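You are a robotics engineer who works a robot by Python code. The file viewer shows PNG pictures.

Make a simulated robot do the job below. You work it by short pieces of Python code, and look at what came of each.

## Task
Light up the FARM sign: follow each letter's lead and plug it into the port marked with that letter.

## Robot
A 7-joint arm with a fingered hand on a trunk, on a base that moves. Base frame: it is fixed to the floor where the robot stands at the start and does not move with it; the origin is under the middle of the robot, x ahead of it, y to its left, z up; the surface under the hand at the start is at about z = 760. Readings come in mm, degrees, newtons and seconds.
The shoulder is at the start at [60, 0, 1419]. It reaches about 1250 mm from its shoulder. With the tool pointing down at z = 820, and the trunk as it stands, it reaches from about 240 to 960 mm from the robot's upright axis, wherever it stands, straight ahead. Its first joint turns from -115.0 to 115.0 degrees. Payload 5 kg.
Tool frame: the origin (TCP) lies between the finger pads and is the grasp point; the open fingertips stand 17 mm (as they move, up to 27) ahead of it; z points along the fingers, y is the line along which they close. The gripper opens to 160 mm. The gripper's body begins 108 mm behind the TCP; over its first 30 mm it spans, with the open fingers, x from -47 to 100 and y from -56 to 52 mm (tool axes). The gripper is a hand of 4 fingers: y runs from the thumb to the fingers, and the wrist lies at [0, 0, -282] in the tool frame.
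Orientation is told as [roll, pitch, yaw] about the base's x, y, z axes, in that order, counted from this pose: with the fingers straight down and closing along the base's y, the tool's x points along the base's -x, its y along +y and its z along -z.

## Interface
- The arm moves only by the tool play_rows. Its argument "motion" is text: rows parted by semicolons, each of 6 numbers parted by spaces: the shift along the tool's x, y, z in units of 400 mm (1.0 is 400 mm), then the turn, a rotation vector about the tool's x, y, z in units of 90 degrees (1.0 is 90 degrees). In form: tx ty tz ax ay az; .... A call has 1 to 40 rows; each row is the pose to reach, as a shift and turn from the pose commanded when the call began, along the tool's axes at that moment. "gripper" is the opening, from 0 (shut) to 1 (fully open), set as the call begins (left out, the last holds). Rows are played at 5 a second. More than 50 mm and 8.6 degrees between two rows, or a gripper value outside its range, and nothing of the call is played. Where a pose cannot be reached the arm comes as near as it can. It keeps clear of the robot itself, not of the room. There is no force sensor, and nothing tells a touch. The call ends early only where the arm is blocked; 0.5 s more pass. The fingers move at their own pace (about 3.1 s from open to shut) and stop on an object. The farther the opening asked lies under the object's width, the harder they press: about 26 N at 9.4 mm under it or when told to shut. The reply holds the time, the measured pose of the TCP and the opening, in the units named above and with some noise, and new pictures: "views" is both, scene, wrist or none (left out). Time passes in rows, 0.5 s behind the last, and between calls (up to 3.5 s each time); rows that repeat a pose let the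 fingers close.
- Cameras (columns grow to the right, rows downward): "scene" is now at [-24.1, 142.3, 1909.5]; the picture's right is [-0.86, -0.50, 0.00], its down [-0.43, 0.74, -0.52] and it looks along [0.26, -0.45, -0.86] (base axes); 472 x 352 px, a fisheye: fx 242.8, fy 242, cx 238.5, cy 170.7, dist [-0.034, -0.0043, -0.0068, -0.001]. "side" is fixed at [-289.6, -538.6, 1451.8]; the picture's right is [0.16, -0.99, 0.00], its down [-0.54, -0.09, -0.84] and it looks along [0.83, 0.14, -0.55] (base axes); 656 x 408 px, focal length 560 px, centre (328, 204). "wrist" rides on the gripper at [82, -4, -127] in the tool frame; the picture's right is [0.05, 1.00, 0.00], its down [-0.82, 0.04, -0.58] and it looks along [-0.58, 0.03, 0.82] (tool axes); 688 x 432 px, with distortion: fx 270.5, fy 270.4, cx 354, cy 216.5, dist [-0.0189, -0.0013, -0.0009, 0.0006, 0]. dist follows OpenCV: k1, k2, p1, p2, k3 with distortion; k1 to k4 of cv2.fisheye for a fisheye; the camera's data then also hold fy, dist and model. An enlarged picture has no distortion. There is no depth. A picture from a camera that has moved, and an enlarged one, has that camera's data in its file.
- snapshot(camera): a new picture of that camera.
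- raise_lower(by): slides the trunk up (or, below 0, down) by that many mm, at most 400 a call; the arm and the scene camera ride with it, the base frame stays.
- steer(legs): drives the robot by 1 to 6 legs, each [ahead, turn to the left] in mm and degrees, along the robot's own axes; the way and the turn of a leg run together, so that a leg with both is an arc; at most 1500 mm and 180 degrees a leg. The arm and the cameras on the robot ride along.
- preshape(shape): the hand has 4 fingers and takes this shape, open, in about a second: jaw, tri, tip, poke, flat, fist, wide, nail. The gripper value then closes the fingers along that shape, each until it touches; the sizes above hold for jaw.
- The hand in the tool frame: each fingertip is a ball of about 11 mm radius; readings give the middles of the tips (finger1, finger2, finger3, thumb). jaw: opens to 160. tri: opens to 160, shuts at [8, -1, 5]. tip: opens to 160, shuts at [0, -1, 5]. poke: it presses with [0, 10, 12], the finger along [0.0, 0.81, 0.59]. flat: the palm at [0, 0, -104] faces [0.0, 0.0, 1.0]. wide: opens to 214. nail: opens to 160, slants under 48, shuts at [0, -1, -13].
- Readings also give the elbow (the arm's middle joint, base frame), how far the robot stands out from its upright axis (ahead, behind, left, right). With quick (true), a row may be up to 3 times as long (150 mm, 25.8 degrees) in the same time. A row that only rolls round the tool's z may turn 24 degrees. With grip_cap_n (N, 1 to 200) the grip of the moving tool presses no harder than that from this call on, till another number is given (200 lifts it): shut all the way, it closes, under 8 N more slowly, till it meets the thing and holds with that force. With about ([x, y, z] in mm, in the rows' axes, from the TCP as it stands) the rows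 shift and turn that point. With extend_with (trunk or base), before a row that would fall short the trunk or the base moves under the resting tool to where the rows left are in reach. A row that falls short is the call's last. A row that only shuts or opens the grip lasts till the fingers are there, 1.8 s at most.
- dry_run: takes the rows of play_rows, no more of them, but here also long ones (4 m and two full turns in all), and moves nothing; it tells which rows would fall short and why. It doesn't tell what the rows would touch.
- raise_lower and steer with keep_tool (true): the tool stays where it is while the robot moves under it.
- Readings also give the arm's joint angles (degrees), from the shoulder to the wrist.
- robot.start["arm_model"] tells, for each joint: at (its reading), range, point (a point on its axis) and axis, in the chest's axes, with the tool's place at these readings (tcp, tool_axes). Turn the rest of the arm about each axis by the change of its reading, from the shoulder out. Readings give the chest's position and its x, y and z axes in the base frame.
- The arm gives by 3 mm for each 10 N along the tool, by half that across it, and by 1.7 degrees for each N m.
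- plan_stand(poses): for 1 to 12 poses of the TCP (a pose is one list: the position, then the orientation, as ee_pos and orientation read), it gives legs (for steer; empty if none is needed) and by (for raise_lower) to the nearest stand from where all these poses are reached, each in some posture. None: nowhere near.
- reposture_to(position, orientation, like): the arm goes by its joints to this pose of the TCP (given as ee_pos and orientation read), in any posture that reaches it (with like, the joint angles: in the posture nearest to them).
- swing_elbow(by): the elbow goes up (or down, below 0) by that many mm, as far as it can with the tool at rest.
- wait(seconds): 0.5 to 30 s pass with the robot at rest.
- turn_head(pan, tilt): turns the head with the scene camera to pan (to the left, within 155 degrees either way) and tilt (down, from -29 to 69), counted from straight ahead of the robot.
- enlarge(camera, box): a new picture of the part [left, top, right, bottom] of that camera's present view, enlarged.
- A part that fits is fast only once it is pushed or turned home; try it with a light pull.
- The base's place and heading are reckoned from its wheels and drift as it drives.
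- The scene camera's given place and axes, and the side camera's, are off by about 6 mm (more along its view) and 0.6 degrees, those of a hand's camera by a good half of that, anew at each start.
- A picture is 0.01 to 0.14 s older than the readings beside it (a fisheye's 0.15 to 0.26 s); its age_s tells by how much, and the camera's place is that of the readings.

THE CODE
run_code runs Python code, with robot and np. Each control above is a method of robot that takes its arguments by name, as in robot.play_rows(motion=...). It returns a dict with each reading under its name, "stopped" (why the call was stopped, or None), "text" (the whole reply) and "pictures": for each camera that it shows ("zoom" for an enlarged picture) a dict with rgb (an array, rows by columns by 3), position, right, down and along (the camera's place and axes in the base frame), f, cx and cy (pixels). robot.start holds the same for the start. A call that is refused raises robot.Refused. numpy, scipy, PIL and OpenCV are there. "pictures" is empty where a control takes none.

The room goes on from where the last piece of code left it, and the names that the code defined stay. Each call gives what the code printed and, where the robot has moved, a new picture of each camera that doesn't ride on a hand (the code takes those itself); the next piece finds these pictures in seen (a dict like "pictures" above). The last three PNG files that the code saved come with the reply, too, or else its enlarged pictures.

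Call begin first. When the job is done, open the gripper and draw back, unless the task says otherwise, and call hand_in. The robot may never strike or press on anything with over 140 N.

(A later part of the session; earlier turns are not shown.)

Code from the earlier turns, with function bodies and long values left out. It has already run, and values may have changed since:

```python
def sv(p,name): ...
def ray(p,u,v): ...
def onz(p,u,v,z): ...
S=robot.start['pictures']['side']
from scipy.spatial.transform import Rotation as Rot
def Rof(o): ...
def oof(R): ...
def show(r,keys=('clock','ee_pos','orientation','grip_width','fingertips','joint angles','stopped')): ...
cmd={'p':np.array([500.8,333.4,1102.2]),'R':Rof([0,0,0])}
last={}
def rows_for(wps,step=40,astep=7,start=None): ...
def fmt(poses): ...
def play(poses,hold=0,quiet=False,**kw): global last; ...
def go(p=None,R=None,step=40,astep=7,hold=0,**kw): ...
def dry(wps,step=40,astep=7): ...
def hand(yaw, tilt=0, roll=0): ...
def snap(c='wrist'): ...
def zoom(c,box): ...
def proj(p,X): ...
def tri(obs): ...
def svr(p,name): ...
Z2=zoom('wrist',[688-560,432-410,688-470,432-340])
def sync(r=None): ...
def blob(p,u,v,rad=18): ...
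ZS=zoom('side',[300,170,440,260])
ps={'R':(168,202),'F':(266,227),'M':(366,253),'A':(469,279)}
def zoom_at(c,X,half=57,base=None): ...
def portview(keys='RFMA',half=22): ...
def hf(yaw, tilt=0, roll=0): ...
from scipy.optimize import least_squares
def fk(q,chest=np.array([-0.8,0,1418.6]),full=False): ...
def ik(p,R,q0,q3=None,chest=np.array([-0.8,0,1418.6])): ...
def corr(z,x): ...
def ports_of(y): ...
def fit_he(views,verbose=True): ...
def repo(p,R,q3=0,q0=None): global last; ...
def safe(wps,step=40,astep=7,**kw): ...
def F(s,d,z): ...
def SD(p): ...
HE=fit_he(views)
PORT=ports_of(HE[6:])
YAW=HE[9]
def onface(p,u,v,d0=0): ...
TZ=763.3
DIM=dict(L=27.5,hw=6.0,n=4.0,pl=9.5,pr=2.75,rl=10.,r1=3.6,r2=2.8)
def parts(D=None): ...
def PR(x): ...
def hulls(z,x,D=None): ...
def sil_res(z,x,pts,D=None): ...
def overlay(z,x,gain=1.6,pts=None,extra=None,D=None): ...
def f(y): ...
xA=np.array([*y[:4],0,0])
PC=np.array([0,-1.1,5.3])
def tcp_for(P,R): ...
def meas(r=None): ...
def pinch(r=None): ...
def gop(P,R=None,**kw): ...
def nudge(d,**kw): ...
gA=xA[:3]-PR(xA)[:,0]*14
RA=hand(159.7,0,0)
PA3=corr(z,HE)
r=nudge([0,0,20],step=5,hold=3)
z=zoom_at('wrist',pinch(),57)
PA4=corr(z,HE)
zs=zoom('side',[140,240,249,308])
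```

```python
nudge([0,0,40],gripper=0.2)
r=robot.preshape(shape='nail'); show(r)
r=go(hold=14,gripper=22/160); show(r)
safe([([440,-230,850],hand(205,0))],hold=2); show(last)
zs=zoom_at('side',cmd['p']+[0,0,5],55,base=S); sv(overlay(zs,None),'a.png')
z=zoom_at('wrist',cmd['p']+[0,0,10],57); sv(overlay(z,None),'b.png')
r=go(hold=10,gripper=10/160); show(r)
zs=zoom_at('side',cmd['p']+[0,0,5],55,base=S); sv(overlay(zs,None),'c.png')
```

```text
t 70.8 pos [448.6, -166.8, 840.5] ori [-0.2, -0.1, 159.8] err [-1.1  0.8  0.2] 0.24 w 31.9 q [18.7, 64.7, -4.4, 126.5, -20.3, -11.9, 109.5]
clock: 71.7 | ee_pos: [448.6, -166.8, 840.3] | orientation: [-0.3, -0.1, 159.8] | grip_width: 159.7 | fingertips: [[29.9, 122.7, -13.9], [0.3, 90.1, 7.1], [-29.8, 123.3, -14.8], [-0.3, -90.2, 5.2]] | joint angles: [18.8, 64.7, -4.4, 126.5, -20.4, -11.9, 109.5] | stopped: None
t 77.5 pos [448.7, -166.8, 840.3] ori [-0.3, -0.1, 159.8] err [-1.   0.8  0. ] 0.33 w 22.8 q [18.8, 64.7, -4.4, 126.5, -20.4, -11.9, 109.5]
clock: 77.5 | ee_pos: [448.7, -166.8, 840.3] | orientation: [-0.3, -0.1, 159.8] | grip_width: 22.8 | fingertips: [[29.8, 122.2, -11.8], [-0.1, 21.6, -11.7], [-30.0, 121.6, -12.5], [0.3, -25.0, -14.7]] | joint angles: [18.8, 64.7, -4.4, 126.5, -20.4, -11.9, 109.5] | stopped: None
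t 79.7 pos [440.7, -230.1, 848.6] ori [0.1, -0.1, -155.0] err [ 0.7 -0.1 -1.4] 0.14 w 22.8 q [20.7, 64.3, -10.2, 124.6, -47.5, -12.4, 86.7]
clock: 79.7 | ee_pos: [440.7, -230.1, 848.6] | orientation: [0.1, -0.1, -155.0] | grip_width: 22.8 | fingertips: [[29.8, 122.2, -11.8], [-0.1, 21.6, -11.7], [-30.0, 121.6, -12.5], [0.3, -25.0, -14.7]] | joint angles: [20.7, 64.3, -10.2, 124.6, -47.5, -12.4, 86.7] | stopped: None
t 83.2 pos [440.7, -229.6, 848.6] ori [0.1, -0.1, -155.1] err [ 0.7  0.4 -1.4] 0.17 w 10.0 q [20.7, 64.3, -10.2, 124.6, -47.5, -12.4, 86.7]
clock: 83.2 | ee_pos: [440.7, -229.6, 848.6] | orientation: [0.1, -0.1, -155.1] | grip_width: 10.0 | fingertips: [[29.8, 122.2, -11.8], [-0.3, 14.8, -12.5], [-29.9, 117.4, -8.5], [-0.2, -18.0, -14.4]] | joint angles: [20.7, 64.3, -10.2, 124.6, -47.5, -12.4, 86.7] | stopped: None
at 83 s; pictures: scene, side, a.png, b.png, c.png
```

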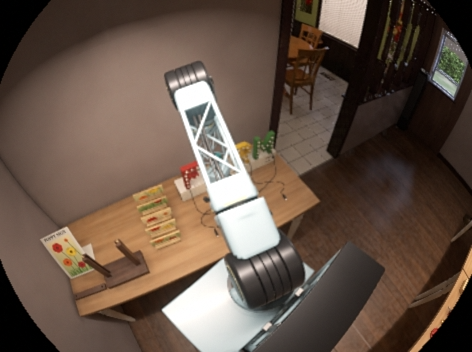

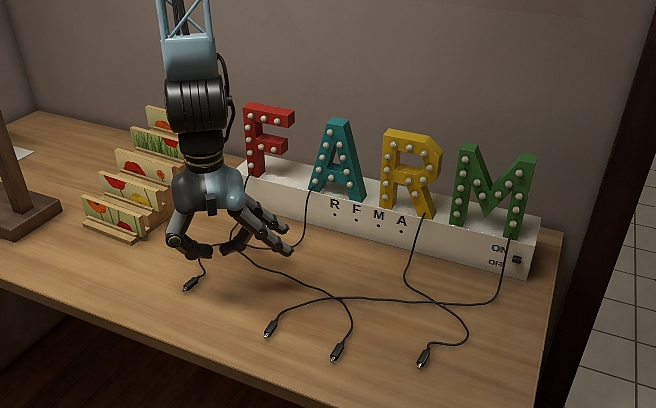

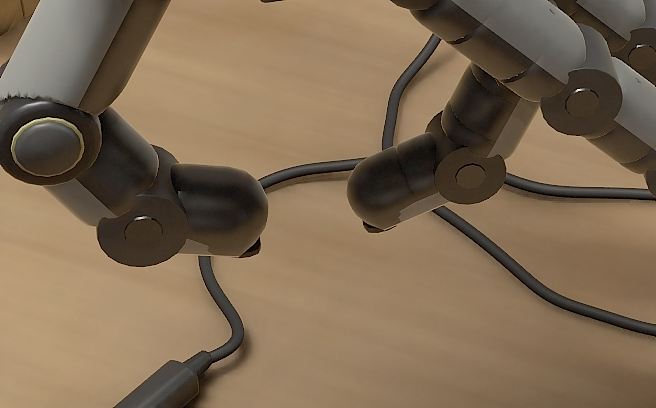

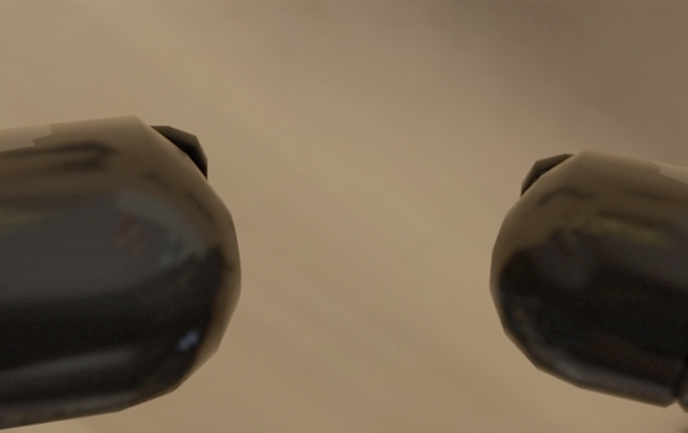

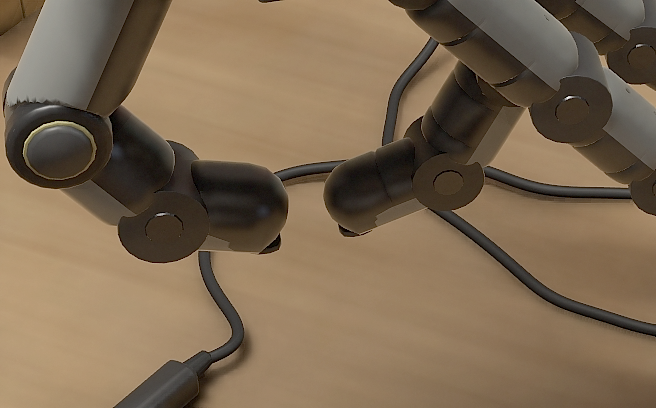

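```python
PCN=np.array([0,-0.8,-13.])
PC=PCN.copy()
RA=hand(159,0,0)
gop([gA[0],gA[1],TZ+50],RA,hold=6,gripper=22/160); show(last)
z=zoom_at('wrist',[*gA[:2],769],57); PA3=corr(z,HE); sv(overlay(PA3,xA,extra=[[*pinch()[:2],TZ+12]]),'a.png')
```

```text
t 85.9 pos [450.7, -168.0, 800.1] ori [-0.1, 0.0, 158.8] err [-0.6 -0.4 -0.2] 0.22 w 20.2 q [18.1, 69.8, -4.9, 122.9, -20.5, -13.6, 111.3]
clock: 85.9 | ee_pos: [450.7, -168.0, 800.1] | orientation: [-0.1, 0.0, 158.8] | grip_width: 20.2 | fingertips: [[29.8, 122.2, -11.8], [0.2, 20.7, -12.1], [-30.6, 119.9, -9.7], [-0.1, -23.2, -14.4]] | joint angles: [18.1, 69.8, -4.9, 122.9, -20.5, -13.6, 111.3] | stopped: None
at 86 s; pictures: scene, side, a.png
```

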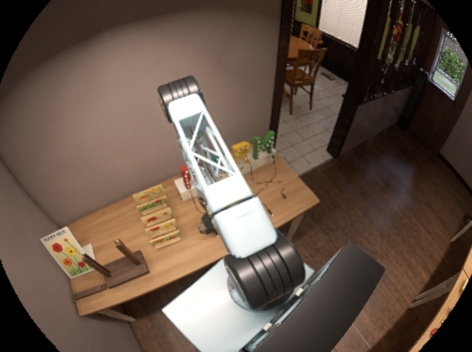

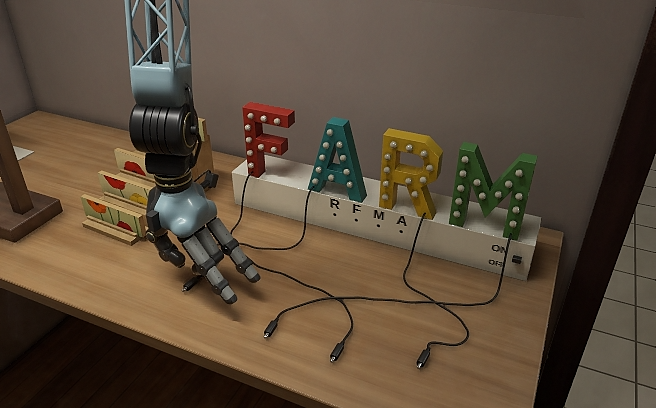

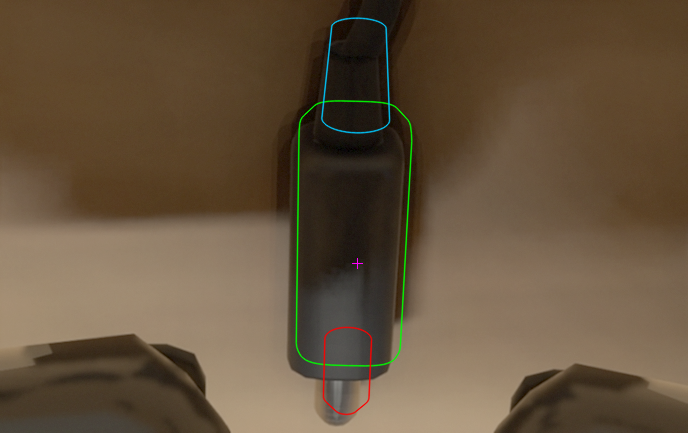

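```python
gA=gA+np.array([0.36,0.93,0])*1+np.array([-0.93,0.36,0])*1
RA=hand(159,0,1.5)
gop([gA[0],gA[1],TZ+18],RA,hold=2,step=15,gripper=24/160)
for i in range(5):
    nudge([0,0,-1.5],hold=1); print('   pinch',pinch().round(1),last['fingertips'])
zs=zoom('side',[140,240,249,308]); sv(overlay(zs,None),'a.png')
r=go(hold=10,gripper=0.0,grip_cap_n=5); show(r)
z=zoom_at('wrist',pinch(),57); sv(overlay(corr(z,HE),None,extra=[pinch()]),'b.png')
zs=zoom('side',[140,240,249,308]); sv(overlay(zs,None),'c.png')
```

```text
t 87.1 pos [451.2, -166.4, 769.1] ori [1.4, -0.2, 159.0] err [0.6 0.3 0.8] 0.22 w 22.7 q [15.4, 73.8, -6.1, 120.1, -17.9, -14.3, 111.2]
t 87.8 pos [449.2, -165.6, 767.6] ori [1.4, -0.1, 159.0] err [-1.4  1.1  0.8] 0.14 w 22.7 q [15.4, 74.0, -6.1, 120.0, -17.8, -14.3, 111.2]
   pinch [ 449.6 -164.6  780.6] [[29.8, 122.2, -11.8], [-0.6, 22.2, -11.8], [-30.6, 119.9, -9.7], [0.1, -25.0, -14.2]]
t 88.3 pos [450.4, -166.0, 765.2] ori [1.4, -0.1, 159.0] err [-0.2  0.7 -0.1] 0.14 w 22.7 q [15.4, 74.2, -6.1, 119.8, -17.8, -14.3, 111.2]
   pinch [ 450.8 -165.   778.2] [[29.8, 122.2, -11.8], [-0.6, 22.2, -11.8], [-30.6, 119.9, -9.7], [0.1, -25.0, -14.2]]
t 89.0 pos [450.3, -166.5, 764.3] ori [1.4, -0.1, 159.0] err [-0.3  0.2  0.5] 0.14 w 22.7 q [15.5, 74.4, -6.1, 119.7, -17.8, -14.4, 111.1]
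   pinch [ 450.7 -165.5  777.3] [[29.8, 122.2, -11.8], [-0.6, 22.2, -11.8], [-30.6, 119.9, -9.7], [0.1, -25.0, -14.2]]
t 89.4 pos [451.4, -166.6, 762.8] ori [1.4, -0.1, 159.0] err [0.8 0.1 0.5] 0.14 w 22.7 q [15.4, 74.5, -6.0, 119.5, -17.7, -14.3, 111.1]
   pinch [ 451.8 -165.6  775.8] [[29.8, 122.2, -11.8], [-0.6, 22.2, -11.8], [-30.6, 119.9, -9.7], [0.1, -25.0, -14.2]]
t 89.9 pos [450.6, -167.1, 760.9] ori [1.4, -0.1, 159.0] err [ 0.  -0.4  0.1] 0.14 w 22.7 q [15.5, 74.7, -6.0, 119.3, -17.7, -14.4, 111.1]
   pinch [ 451.  -166.1  773.9] [[29.8, 122.2, -11.8], [-0.6, 22.2, -11.8], [-30.6, 119.9, -9.7], [0.1, -25.0, -14.2]]
t 93.1 pos [450.1, -168.0, 762.6] ori [2.6, -0.1, 158.9] err [-0.5 -1.3  1.8] 1.11 w 5.0 q [14.1, 74.6, -6.9, 119.5, -16.7, -14.1, 111.4]
clock: 93.1 | ee_pos: [450.1, -168.0, 762.6] | orientation: [2.6, -0.1, 158.9] | grip_width: 5.0 | fingertips: [[29.8, 106.2, -1.2], [0.5, 12.0, -11.5], [-30.7, 105.2, -0.9], [-0.8, -16.7, -14.4]] | joint angles: [14.1, 74.6, -6.9, 119.5, -16.7, -14.1, 111.4] | stopped: None
at 93 s; pictures: scene, side, a.png, b.png, c.png
```

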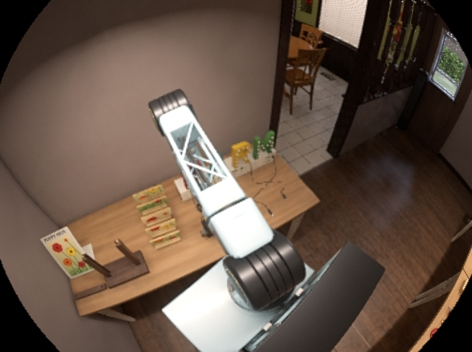

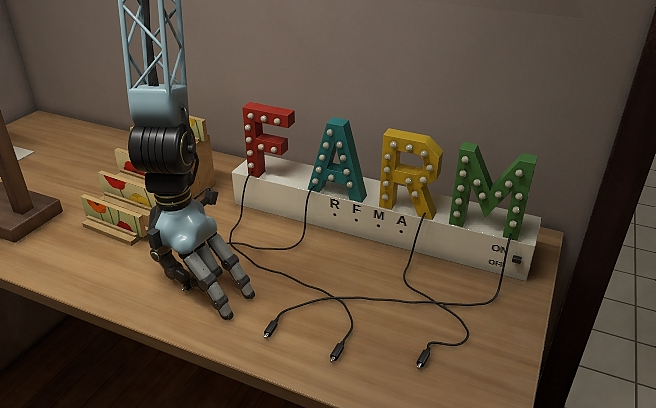

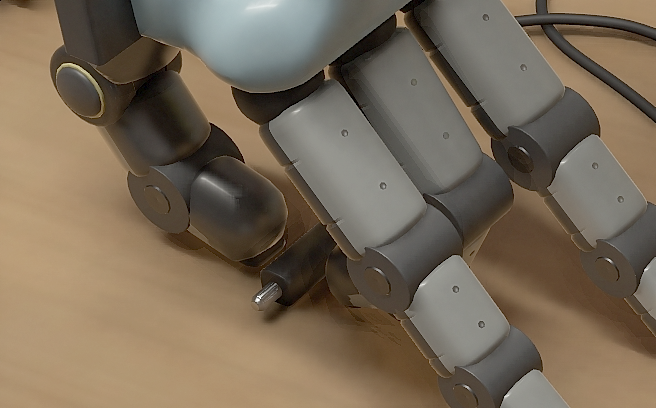

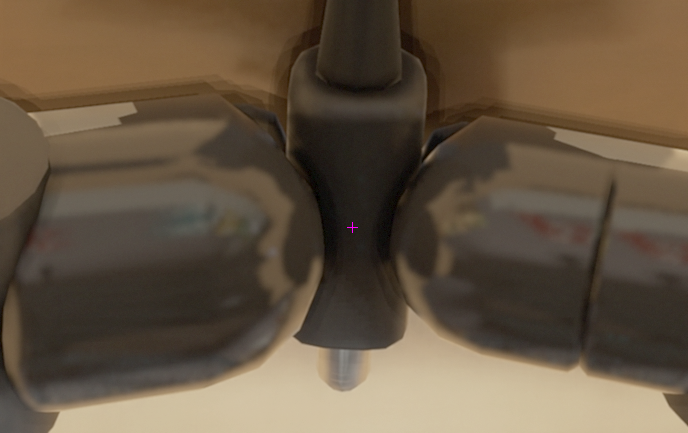

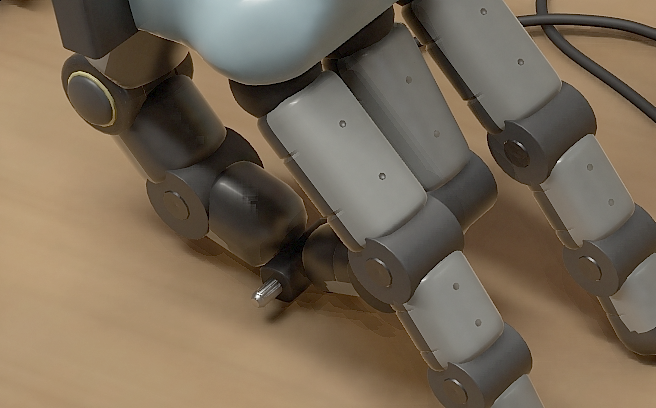

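```python
r=nudge([0,0,40],step=8,hold=3); show(r)
z=zoom_at('wrist',pinch(),57); HA=corr(z,HE); sv(overlay(HA,None,extra=[pinch()]),'a.png')
zs=zoom_at('side',pinch(),55,base=S); sv(overlay(zs,None),'b.png')
```

```text
t 94.8 pos [449.1, -166.1, 801.2] ori [1.5, -0.1, 159.1] err [-1.5  0.6  0.4] 0.14 w 5.0 q [15.9, 69.8, -5.8, 123.1, -17.5, -13.2, 110.1]
clock: 94.8 | ee_pos: [449.1, -166.1, 801.2] | orientation: [1.5, -0.1, 159.1] | grip_width: 5.0 | fingertips: [[30.0, 101.7, 1.6], [0.5, 12.0, -11.5], [-30.2, 99.7, 2.8], [-0.8, -16.7, -14.4]] | joint angles: [15.9, 69.8, -5.8, 123.1, -17.5, -13.2, 110.1] | stopped: None
at 95 s; pictures: scene, side, a.png, b.png
```

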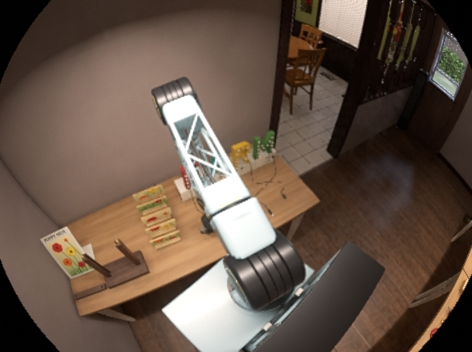

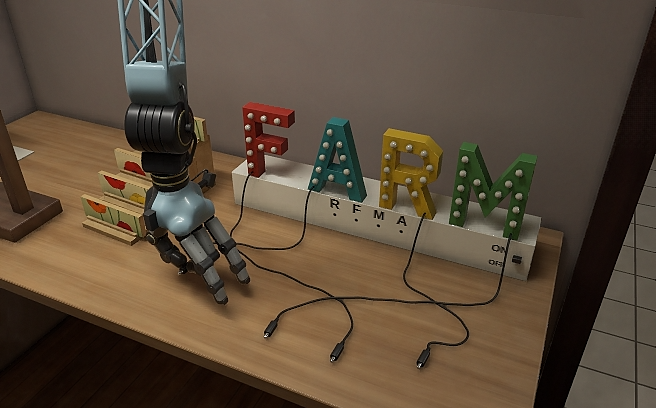

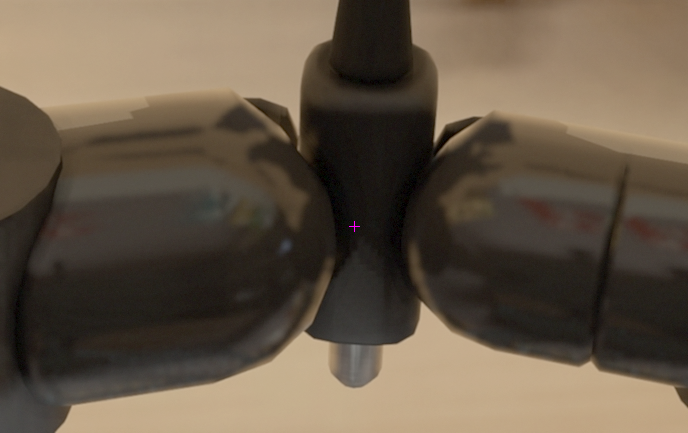

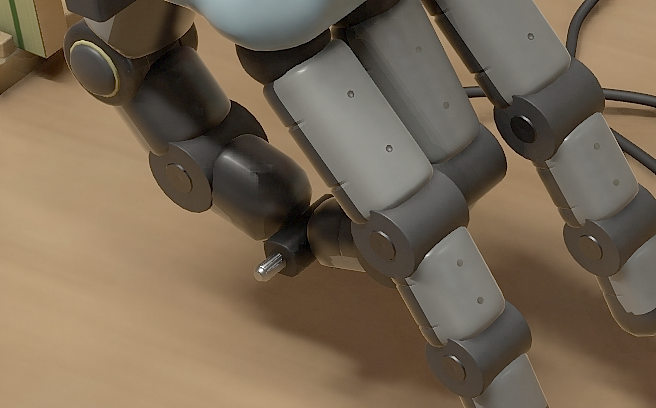

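```python
# calibrate side camera on ports + plugs
Z2c=corr(Z2,HE)
tipR=onz(Z2c,316,72,768); tipA=xA[:3]+PR(xA)[:,0]*9
obsS=[(ZS,PORT[k],blob(ZS,*ps[k],14)[:2]) for k in 'RFMA']
# pin tips from the first enlargements (boxes 170,230,280,300 and 380,270,500,380)
def px(box,u,v):
    w=max(box[2]-box[0],(box[3]-box[1])*656/408); s=656/w; cx=(box[0]+box[2])/2; cy=(box[1]+box[3])/2
    return cx+(u-328)/s, cy+(v-204)/s
obsS+=[(S,tipA,px([170,230,280,300],83,352)),(S,tipR,px([380,270,500,380],248,362))]
def f(x):
    e=[]
    for z,X,uv in obsS: e+=list((proj(corr(z,x),X)-uv)*np.linalg.norm(X-z['position'])/z['f']/0.7)
    return e+list(x[:3]/np.array([6,6,12]))+list(x[3:]/0.6)
s=least_squares(f,np.zeros(6)); SC=s.x; print(SC.round(2),(s.fun[:-6]*0.7).round(1))
Sc=corr(S,SC); TZ=762
def plen(pix):
    P=np.array([onz(Sc,u,v,TZ+2) for u,v in pix]); return np.linalg.norm(np.diff(P,axis=0),axis=1).sum(),P
leads={'A':((311,186),[(303,236),(296,245),(280,248),(255,247),(238,243),(215,244),(202,250),(198,260),(204,270),(199,275)]),
'F':((249,174),[(233,228),(230,240),(240,253),(262,267),(290,277),(320,289),(340,301),(352,320),(350,334),(343,342)]),
'R':((426,213),[(406,268),(404,280),(412,290),(435,302),(457,316),(468,333),(462,343),(445,345),(431,343),(428,348)]),
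'M':((511,233),[(499,291),(490,302),(470,305),(435,302),(395,300),(350,297),(325,298),(300,305),(281,313),(275,320)])}
for k,(o,pix) in leads.items():
    O=onface(Sc,*o); L,P=plen(pix); print(k,'origin',SD(O),'first',SD(P[0]),'end',SD(P[-1]),'len',round(L+1.12*np.linalg.norm(O-P[0])))
for n,uv in dict(f1=(0,279),f2=(150,340),f3=(300,400),r1=(537,405),r2=(550,320),r3=(563,234),boxL=(234,203),boxR=(527,280),rack=(133,245)).items(): print(n,SD(onz(Sc,*uv,TZ)))
print('box top',SD(onface(Sc,380,207)))
```

```text
[-2.35 -5.29  6.02 -0.09  0.35 -0.  ] [ 0.7  0.   0.4  0.  -0.   0.1 -0.3  0.1 -0.5  0.2 -0.2 -0.5]
A origin [-125.4    0.   858.2] first [-122.3   47.   764. ] end [-244.4  239.5  764. ] len 432
F origin [-273.1    0.   850.5] first [-269.    83.5  764. ] end [ 67.8 280.2 764. ] len 572
R origin [116.4   0.  860.2] first [103.2  56.6 764. ] end [197.6 234.6 764. ] len 419
M origin [273.3   0.  861.4] first [277.1  48.2 764. ] end [-57.3 282.8 764. ] len 559
f1 [-576.2  402.4  762. ]
f2 [-222.6  406.9  762. ]
f3 [ 54.4 408.8 762. ]
r1 [372.3 272.4 762. ]
r2 [370.1  83.9 762. ]
r3 [ 366.5 -189.4  762. ]
boxL [-321.4   -2.2  762. ]
boxR [319.1  -7.1 762. ]
rack [-422.2  216.3  762. ]
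box top [ 24.7   0.  848.4]
at 95 s; pictures: none, as the robot has not moved
```

```python
YR=YAW-90
R1=hand(YR,0,7)
P1=F(-150,338,812)
safe([(tcp_for(F(-215,300,815),hand(190,0,4)),hand(190,0,4)),(tcp_for(P1,R1),R1)],step=15,astep=4,hold=2); show(last)
z=zoom_at('wrist',pinch(),57); sv(overlay(corr(z,HE),None,extra=[pinch()]),'a.png')
zs=zoom_at('side',pinch(),55,base=Sc); sv(overlay(zs,None),'b.png')
```

```text
t 100.4 pos [362.2, -236.0, 799.0] ori [7.3, -0.1, -105.7] err [-0.3  0.1 -0.2] 0.37 w 4.7 q [-4.5, 87.9, -35.3, 129.8, -42.1, -53.7, 51.3]
clock: 100.4 | ee_pos: [362.2, -236.0, 799.0] | orientation: [7.3, -0.1, -105.7] | grip_width: 4.7 | fingertips: [[30.0, 101.7, 1.6], [-0.1, 11.2, -12.0], [-30.2, 99.7, 2.8], [-0.8, -16.7, -14.4]] | joint angles: [-4.5, 87.9, -35.3, 129.8, -42.1, -53.7, 51.3] | stopped: None
at 102 s; pictures: scene, side, a.png, b.png
```

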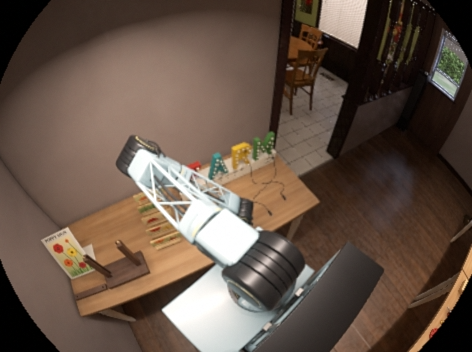

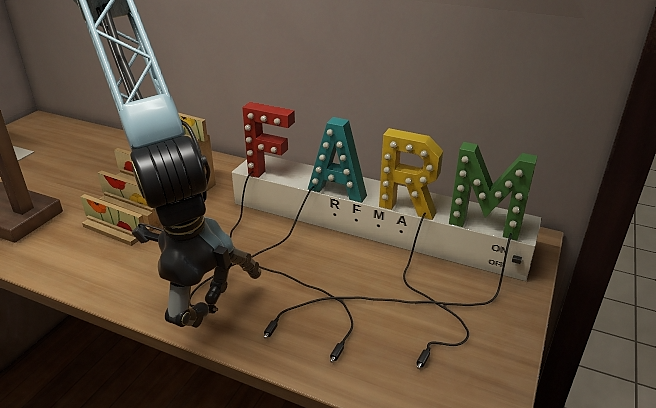

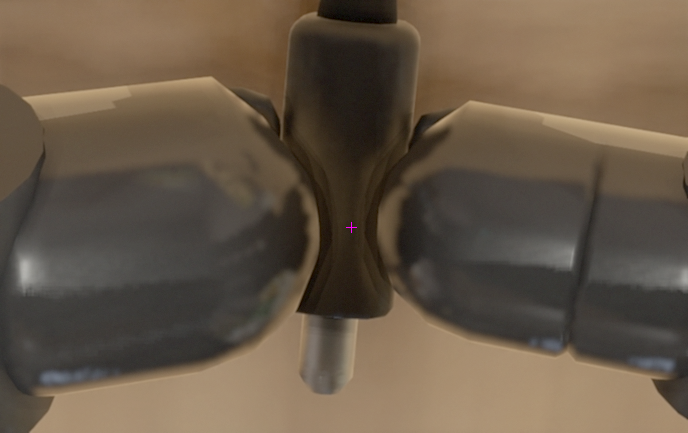

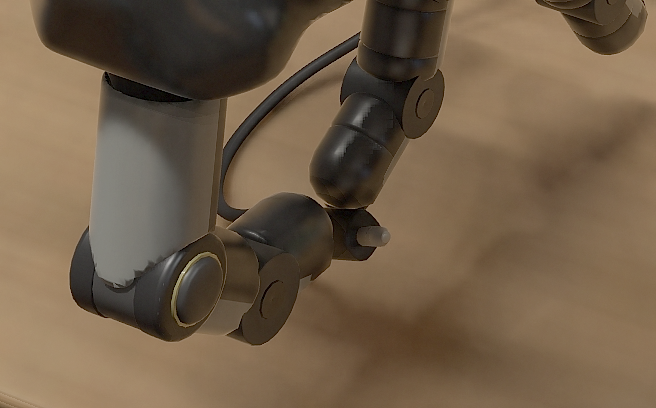

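```python
gop(F(-150,338,785),R1,step=8,hold=1)
gop(F(-150,338,777),R1,step=3,hold=2); show(last)
r=go(hold=6,gripper=24/160); show(r)
r=nudge([0,0,45],step=10,hold=2)
z=zoom_at('wrist',F(-150,338,768),57); PA5=corr(z,HE); sv(overlay(PA5,None),'a.png')
sv(snap(),'b.png')
```

```text
t 107.9 pos [363.1, -236.4, 771.7] ori [7.3, 0.0, -105.8] err [ 0.6 -0.3 -0.5] 0.41 w 4.7 q [-3.7, 90.5, -33.8, 127.0, -40.2, -53.1, 50.9]
t 109.0 pos [362.2, -235.4, 764.8] ori [7.3, -0.1, -105.7] err [-0.3  0.7  0.6] 0.37 w 4.8 q [-3.9, 90.8, -33.8, 126.8, -40.1, -53.1, 51.2]
clock: 109.0 | ee_pos: [362.2, -235.4, 764.8] | orientation: [7.3, -0.1, -105.7] | grip_width: 4.8 | fingertips: [[30.0, 101.7, 1.6], [-0.1, 11.2, -12.0], [-30.2, 99.7, 2.8], [-0.8, -16.7, -14.4]] | joint angles: [-3.9, 90.8, -33.8, 126.8, -40.1, -53.1, 51.2] | stopped: None
t 111.6 pos [362.3, -235.5, 764.7] ori [7.3, -0.1, -105.7] err [-0.2  0.6  0.5] 0.37 w 24.5 q [-3.9, 90.8, -33.8, 126.8, -40.1, -53.2, 51.2]
clock: 111.6 | ee_pos: [362.3, -235.5, 764.7] | orientation: [7.3, -0.1, -105.7] | grip_width: 24.5 | fingertips: [[30.0, 124.7, -14.6], [-0.2, 23.4, -11.5], [-29.9, 123.4, -14.9], [0.5, -24.5, -14.5]] | joint angles: [-3.9, 90.8, -33.8, 126.8, -40.1, -53.2, 51.2] | stopped: None
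t 113.1 pos [362.0, -235.0, 808.8] ori [7.3, -0.1, -105.7] err [-0.5  1.1 -0.4] 0.37 w 24.5 q [-4.3, 86.9, -35.6, 130.5, -42.6, -53.5, 51.0]
at 113 s; pictures: scene, side, a.png, b.png
```

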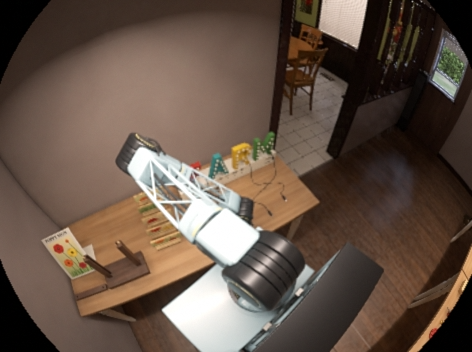

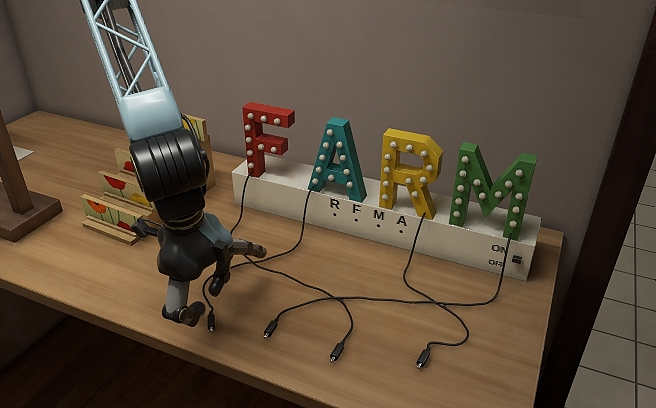

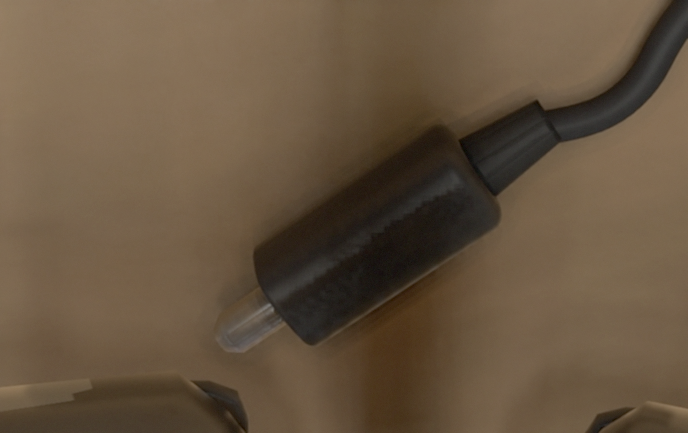

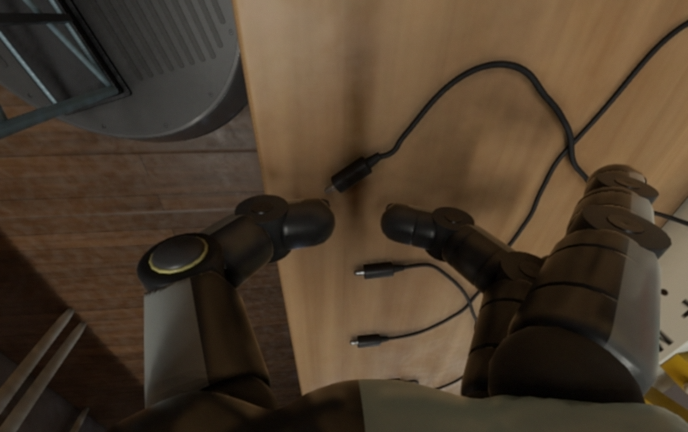

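```python
def fit_flat(z,pts,x0,zc=768.0):
    s=least_squares(lambda y: sil_res(z,np.array([y[0],y[1],zc,y[2],0,0]),pts),[x0[0],x0[1],x0[3]],loss='soft_l1',f_scale=0.3)
    y=s.x; return np.array([y[0],y[1],zc,y[2],0,0]),np.round(s.fun,1)
def init2(z,tip,tail,zc=768.):
    a=onz(z,*tip,zc); b=onz(z,*tail,zc); d=(a-b)/np.linalg.norm(a-b); m=(a+b)/2
    print('len',np.linalg.norm(a-b).round(1))
    return np.array([*(m+d*13.85),np.degrees(np.arctan2(d[1],d[0]))%360,0,0])
xA=init2(PA5,(222,340),(553,122)); print(xA.round(1),SD(xA[:3])); sv(overlay(PA5,xA),'a.png')
PCT=np.array([0,-0.5,5.0])
ch=np.array(last['chest position'])
def track(poses,q0,ch=ch):
    q=np.array(q0,float); out=[]
    for p,R in poses:
        def f(x):
            a,b=fk(x,ch); return [*(a-p),*(Rot.from_matrix(b@R.T).as_rotvec()*500),(x[2]-q0[2])*0.2,*((x-q)*0.02)]
        s=least_squares(f,q); q=s.x; out.append(q.round(0))
    return np.array(out)
g=xA[:3]-PR(xA)[:,0]*20
path=[(g+(F(71,60,803)-g)*t+[0,0,10]-hf(200+144.5*t,45,4)@PCT,hf(200+144.5*t,45,4)) for t in np.linspace(0,1,9)]
for q0 in([20,60,0,110,-45,45,-90],[20,60,0,110,135,-45,90]):
    print(track(path,q0))
```

```text
len 46.9
[ 350.7 -241.2  768.   200.     0.     0. ] [-141.9  345.6  768. ]
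[[  20.   82.    0.   99.  -36.   44.  -94.]
 [  17.   82.   -0.  100.  -53.   44.  -93.]
 [  17.   81.   -0.  104.  -73.   43.  -89.]
 [  18.   81.   -0.  107.  -97.   45.  -84.]
 [  23.   81.   -0.  111. -121.   50.  -82.]
 [  30.   80.   -0.  113. -144.   55.  -84.]
 [  39.   80.   -0.  112. -166.   57.  -91.]
 [  48.   79.   -0.  108. -190.   52.  -97.]
 [  55.   79.   -0.  100. -217.   44.  -94.]]
[[ 20.  82.   0.  99. 144. -44.  86.]
 [ 17.  82.  -0. 100. 127. -44.  87.]
 [ 17.  81.  -0. 104. 107. -43.  91.]
 [ 18.  81.  -0. 107.  83. -45.  96.]
 [ 23.  81.  -0. 111.  59. -50.  98.]
 [ 30.  80.  -0. 113.  36. -55.  96.]
 [ 39.  80.  -0. 112.  14. -57.  89.]
 [ 48.  79.  -0. 108. -10. -52.  83.]
 [ 55.  79.  -0. 100. -37. -44.  86.]]
at 113 s; pictures: a.png
```

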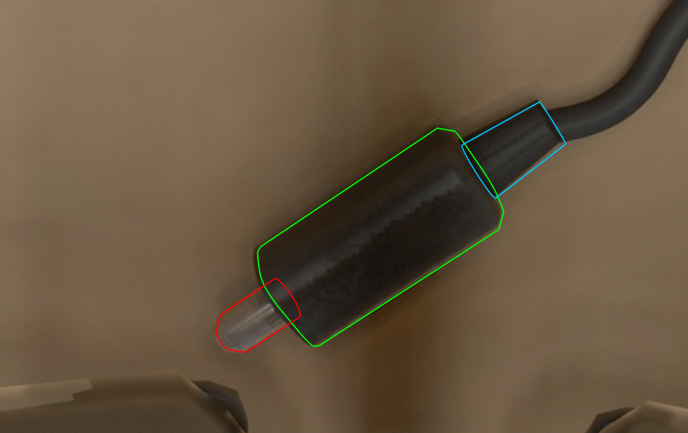

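```python
safe([(F(-130,380,1000),hand(YR,0,0))])
r=robot.preshape(shape='tip'); PC=PCT.copy()
RG_=hf(200,45,4)
repo(F(-130,380,1000),RG_,0,[20,60,0,110,144,-44,86])
g=xA[:3]-PR(xA)[:,0]*19
gop([g[0],g[1],TZ+50],RG_,hold=3,gripper=24/160,grip_cap_n=200); show(last)
z=zoom_at('wrist',g,57); PA6=corr(z,HE); sv(overlay(PA6,xA,extra=[[*pinch()[:2],768]]),'a.png')
sv(snap(),'b.png')
```

```text
t 114.9 pos [313.1, -242.9, 999.3] ori [0.0, 0.2, -105.5] err [-1.3  0.6 -0.7] 0.2 w 24.4 q [-5.4, 64.6, -50.2, 144.5, -72.3, -46.9, 58.7]
like [ 23.1  56.2  -0.  123.6 141.  -45.3  84.2] 0.0
clock: 124.6 | ee_pos: [314.3, -242.3, 999.7] | orientation: [5.5, 44.9, 24.0] | joint angles: [23.3, 56.4, 0.5, 123.4, 140.6, -45.7, 84.9] | chest position: [1.3, 1.9, 1418.4] | stopped: None
t 126.7 pos [372.1, -233.9, 814.8] ori [5.6, 44.9, 23.9] err [ 0.3 -0.6 -0.8] 0.08 w 51.8 q [20.9, 78.7, 1.5, 102.1, 141.9, -45.5, 86.7]
clock: 126.7 | ee_pos: [372.1, -233.9, 814.8] | orientation: [5.6, 44.9, 23.9] | grip_width: 51.8 | fingertips: [[30.0, 124.7, -14.6], [0.0, 29.6, 5.9], [-29.9, 123.4, -14.9], [-0.6, -46.6, 4.2]] | joint angles: [20.9, 78.7, 1.5, 102.1, 141.9, -45.5, 86.7] | stopped: None
at 127 s; pictures: scene, side, a.png, b.png
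```

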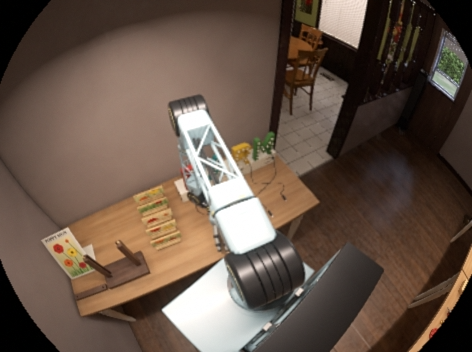

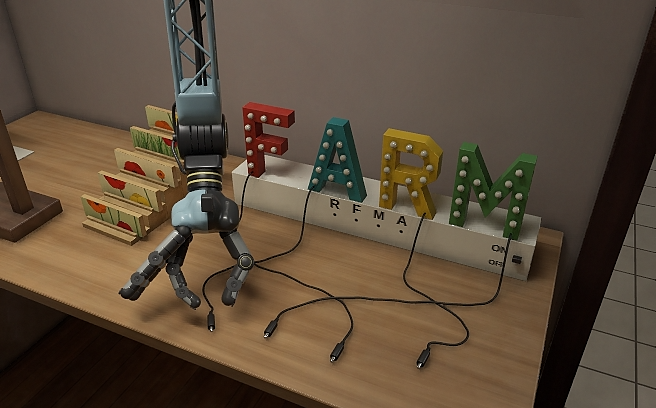

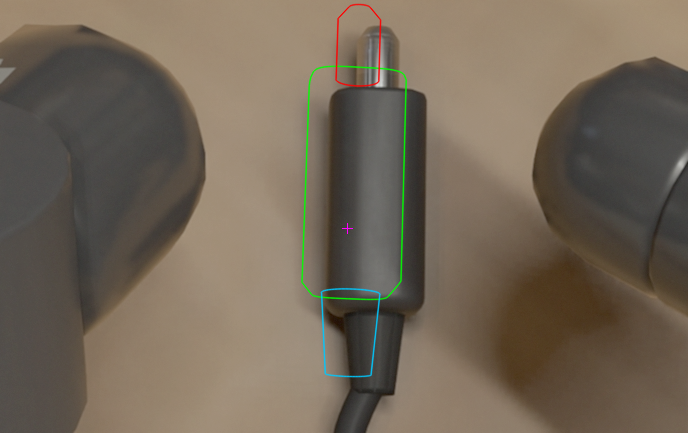

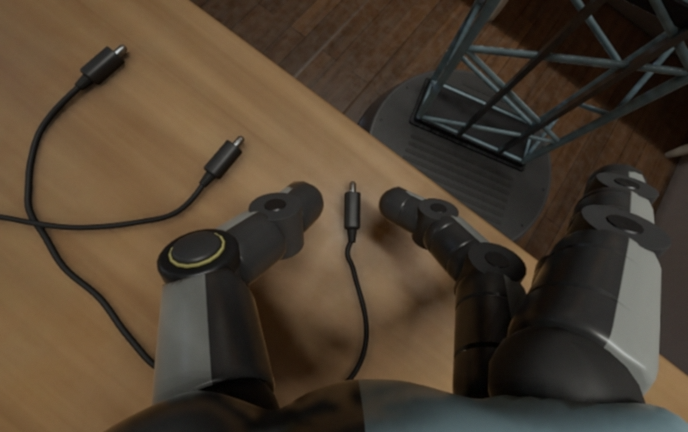

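```python
PCT=np.array([0,0.3,5.0]); PC=PCT.copy()
xA=init2(PA6,(379,27),(374,392)); print(xA.round(1))
g=xA[:3]-PR(xA)[:,0]*19
RG_=hf(xA[3],45,4)
gop([g[0],g[1],TZ+20],RG_,hold=3,step=10,gripper=22/160); show(last)
def tipsW(r=None):
    r=r or last; p,R=meas(r); return (np.array(r['fingertips'])@R.T+p)
for i in range(7):
    nudge([0,0,-1.5],hold=1); print('   pinch',pinch().round(1),'tips z',tipsW()[:,2].round(1))
z=zoom_at('wrist',pinch(),57); PA7=corr(z,HE); sv(overlay(PA7,xA,extra=[pinch()]),'a.png')
zs=zoom_at('side',pinch()+[0,25,0],55,base=Sc); sv(overlay(zs,None),'b.png')
```

```text
len 46.4
[ 351.9 -237.9  768.   200.8    0.     0. ]
t 128.7 pos [373.4, -230.1, 786.0] ori [5.5, 45.0, 24.9] err [0.3 0.3 0.5] 0.24 w 22.7 q [20.2, 82.0, 1.5, 99.3, 141.2, -45.2, 87.1]
clock: 128.7 | ee_pos: [373.4, -230.1, 786.0] | orientation: [5.5, 45.0, 24.9] | grip_width: 22.7 | fingertips: [[30.0, 124.7, -14.6], [0.5, 21.0, 5.5], [-30.0, 121.8, -12.9], [-0.1, -22.5, 3.8]] | joint angles: [20.2, 82.0, 1.5, 99.3, 141.2, -45.2, 87.1] | stopped: None
t 129.2 pos [374.0, -229.9, 782.4] ori [5.5, 45.1, 24.8] err [ 0.9  0.5 -1.6] 0.27 w 22.7 q [20.2, 82.2, 1.5, 99.1, 141.2, -45.2, 87.1]
   pinch [ 370.5 -230.7  778.9] tips z [822.3 780.3 778.5 778.1]
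t 129.8 pos [373.0, -230.7, 782.4] ori [5.5, 45.1, 24.8] err [-0.1 -0.3 -0.1] 0.27 w 22.7 q [20.2, 82.3, 1.5, 99.0, 141.2, -45.2, 87.2]
   pinch [ 369.5 -231.5  778.9] tips z [822.3 780.3 778.5 778.1]
t 130.3 pos [372.0, -230.3, 780.8] ori [5.5, 45.1, 24.8] err [-1.1  0.1 -0.2] 0.27 w 22.7 q [20.2, 82.5, 1.5, 98.8, 141.2, -45.2, 87.2]
   pinch [ 368.5 -231.1  777.3] tips z [820.7 778.7 776.9 776.5]
t 130.8 pos [374.0, -231.2, 780.6] ori [5.5, 45.1, 24.8] err [ 0.9 -0.8  1.1] 0.27 w 22.7 q [20.2, 82.6, 1.4, 98.7, 141.2, -45.2, 87.3]
   pinch [ 370.5 -232.   777.1] tips z [820.5 778.5 776.7 776.3]
t 131.3 pos [374.2, -231.5, 780.5] ori [5.2, 45.2, 24.4] err [ 1.1 -1.1  2.5] 0.48 w 22.2 q [20.0, 82.6, 1.4, 98.6, 141.2, -45.3, 87.4]
   pinch [ 370.7 -232.3  777. ] tips z [820.  778.3 776.  776.3]
t 131.8 pos [374.2, -231.3, 780.4] ori [4.8, 45.1, 24.3] err [ 1.1 -0.9  3.9] 0.65 w 21.9 q [19.8, 82.7, 1.3, 98.6, 141.2, -45.3, 87.7]
   pinch [ 370.7 -232.1  776.9] tips z [819.3 778.1 775.4 776.3]
t 132.3 pos [373.3, -231.0, 779.8] ori [4.6, 45.6, 24.0] err [ 0.2 -0.6  4.8] 1.05 w 22.2 q [19.7, 82.8, 1.2, 98.5, 141.2, -45.4, 87.9]
   pinch [ 369.8 -231.8  776.3] tips z [818.4 777.5 774.2 775.8]
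at 132 s; pictures: scene, side, a.png, b.png
```

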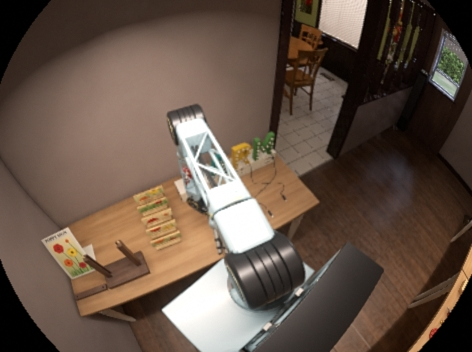

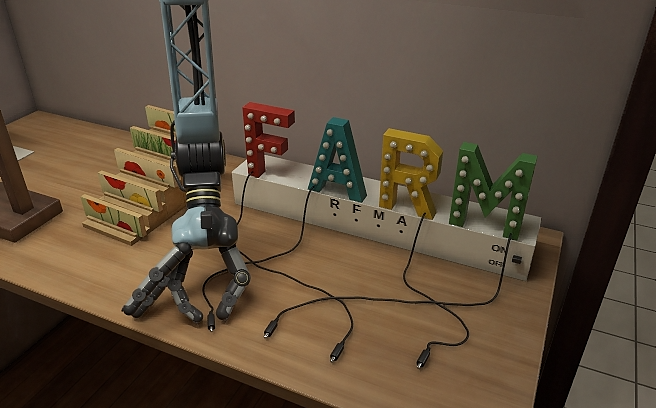

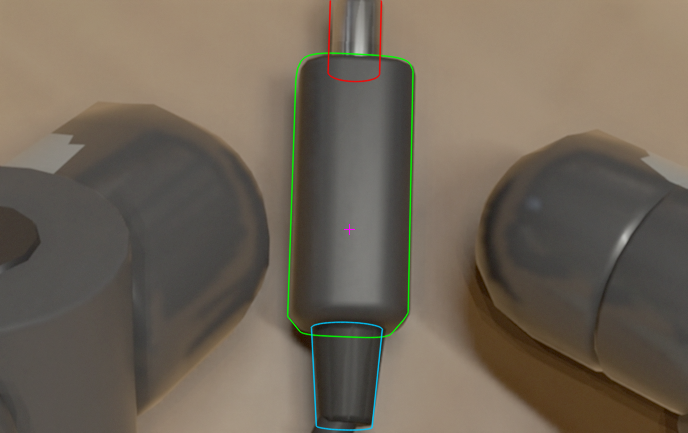

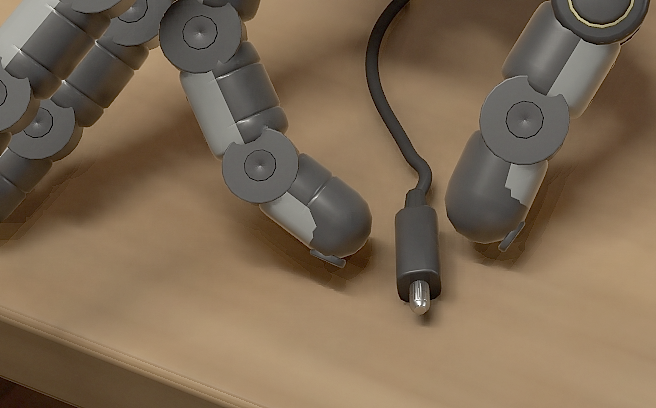

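```python
RG_=hf(xA[3],45,3.2)
lat=PR(xA)[:,1]
gop(np.array([g[0],g[1],774.5])+lat*1.5,RG_,hold=1,step=10); print('tips z',tipsW()[:,2].round(1))
r=go(hold=5,gripper=7.5/160); show(r); print('tips z',tipsW()[:,2].round(1))
zs=zoom_at('side',pinch(),55,base=Sc); sv(overlay(zs,None),'a.png')
r=nudge([0,0,14],step=3,hold=1); show(r)
z=zoom_at('wrist',pinch(),57); PA7=corr(z,HE); sv(overlay(PA7,None,extra=[pinch()]),'b.png')
zs=zoom_at('side',pinch(),55,base=Sc); sv(overlay(zs,None),'c.png')
```

```text
t 132.8 pos [373.5, -231.5, 779.9] ori [4.2, 45.3, 23.7] err [-0.2  0.2  1.9] 0.46 w 21.1 q [19.6, 82.7, 1.0, 98.7, 141.1, -45.0, 88.2]
tips z [817.9 777.5 773.9 776.3]
t 135.4 pos [374.9, -231.5, 779.4] ori [4.7, 44.8, 24.0] err [1.2 0.2 1.4] 0.24 w 9.7 q [19.9, 82.5, 1.2, 98.8, 141.0, -44.7, 87.8]
clock: 135.4 | ee_pos: [374.9, -231.5, 779.4] | orientation: [4.7, 44.8, 24.0] | grip_width: 9.7 | fingertips: [[30.3, 108.4, -2.5], [-0.2, 11.7, 5.4], [-30.0, 115.6, -6.8], [0.0, -15.0, 3.6]] | joint angles: [19.9, 82.5, 1.2, 98.8, 141.0, -44.7, 87.8] | stopped: None
tips z [808.8 776.1 769.8 776. ]
t 136.8 pos [372.8, -232.2, 792.2] ori [4.5, 44.8, 23.9] err [-0.9 -0.5  0.2] 0.17 w 6.9 q [20.0, 81.1, 1.2, 100.4, 140.9, -44.5, 88.1]
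clock: 136.8 | ee_pos: [372.8, -232.2, 792.2] | orientation: [4.5, 44.8, 23.9] | grip_width: 6.9 | fingertips: [[30.3, 123.6, -13.7], [-0.3, 14.3, 6.1], [-30.0, 124.0, -13.7], [0.0, -16.7, 4.4]] | joint angles: [20.0, 81.1, 1.2, 100.4, 140.9, -44.5, 88.1] | stopped: None
at 137 s; pictures: scene, side, a.png, b.png, c.png
```

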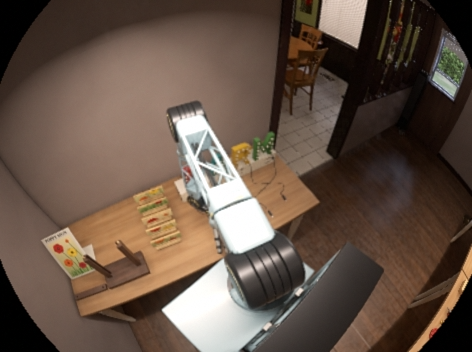

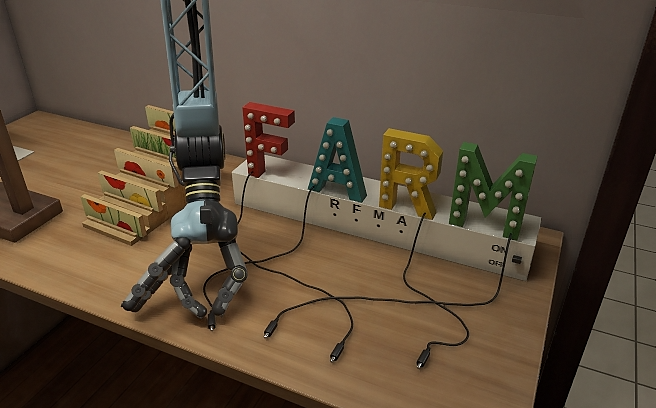

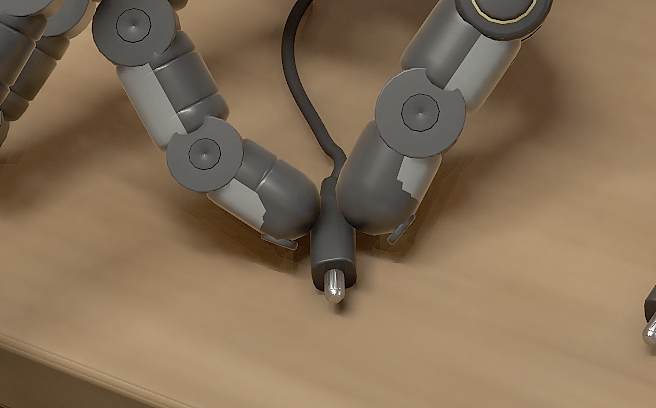

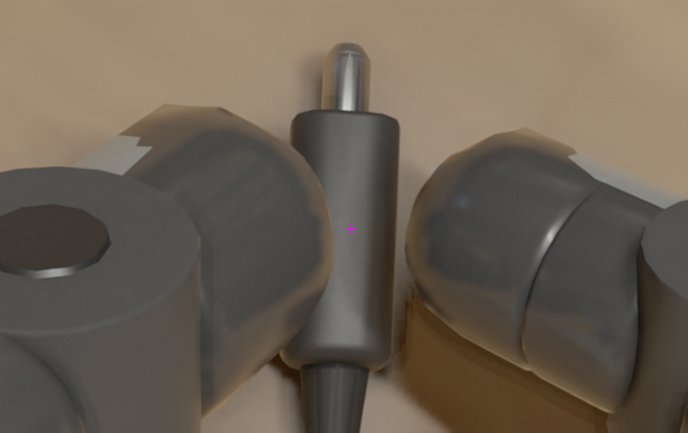

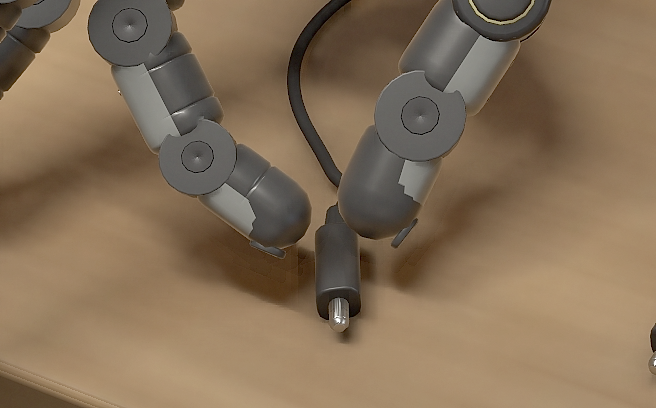

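```python
go(hold=2,gripper=30/160)
nudge([0,0,60],step=20)
safe([(F(-60,380,1000),cmd['R'])])
r=robot.preshape(shape='nail'); PC=PCN.copy(); PCN[1]=0.0; PC=PCN.copy()
gM=onz(Sc,270,327,768); print(gM,SD(gM))
RM=hf(165,0,2)
repo(F(-60,380,1000),RM,-15,[30,60,-15,120,-50,-20,-60])
gop([gM[0],gM[1],TZ+55],RM,hold=8,gripper=24/160); show(last)
z=zoom_at('wrist',gM,57); PM=corr(z,HE); sv(overlay(PM,None,extra=[gM]),'a.png')
sv(snap(),'b.png')
```

```text
t 138.2 pos [373.2, -232.1, 792.1] ori [4.5, 44.8, 23.9] err [-0.5 -0.4  0.1] 0.17 w 30.3 q [20.0, 81.1, 1.2, 100.3, 140.9, -44.6, 88.1]
t 139.3 pos [373.4, -231.1, 853.8] ori [4.5, 44.7, 23.9] err [-0.3  0.6  1.8] 0.24 w 30.3 q [19.9, 73.9, 1.2, 106.5, 141.8, -45.3, 87.1]
t 140.8 pos [295.7, -308.6, 999.4] ori [4.5, 44.5, 24.1] err [ 0.   2.3 -0.6] 0.42 w 30.3 q [27.1, 56.2, -3.6, 122.5, 136.5, -43.6, 81.1]
[ 367.50843643 -336.19398216  768.        ] [-54.9 304.  768. ]
like [ 39.6  45.9 -15.  139.1 -77.4 -12.6 -48.3] 0.0
clock: 150.6 | ee_pos: [295.9, -310.8, 999.7] | orientation: [2.1, -0.1, -15.2] | joint angles: [39.9, 46.0, -14.9, 138.9, -77.6, -12.8, -48.2] | chest position: [-0.6, 0.6, 1418.8] | stopped: None
t 153.9 pos [368.0, -335.4, 804.8] ori [2.1, 0.0, -15.2] err [0.4 0.4 0.8] 0.22 w 23.6 q [33.7, 71.9, -14.6, 118.1, -61.6, -18.1, -53.0]
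clock: 153.9 | ee_pos: [368.0, -335.4, 804.8] | orientation: [2.1, 0.0, -15.2] | grip_width: 23.6 | fingertips: [[29.9, 120.1, -11.3], [0.1, 22.8, -12.2], [-29.6, 124.8, -15.6], [0.5, -24.8, -14.4]] | joint angles: [33.7, 71.9, -14.6, 118.1, -61.6, -18.1, -53.0] | stopped: None
at 154 s; pictures: scene, side, a.png, b.png
```

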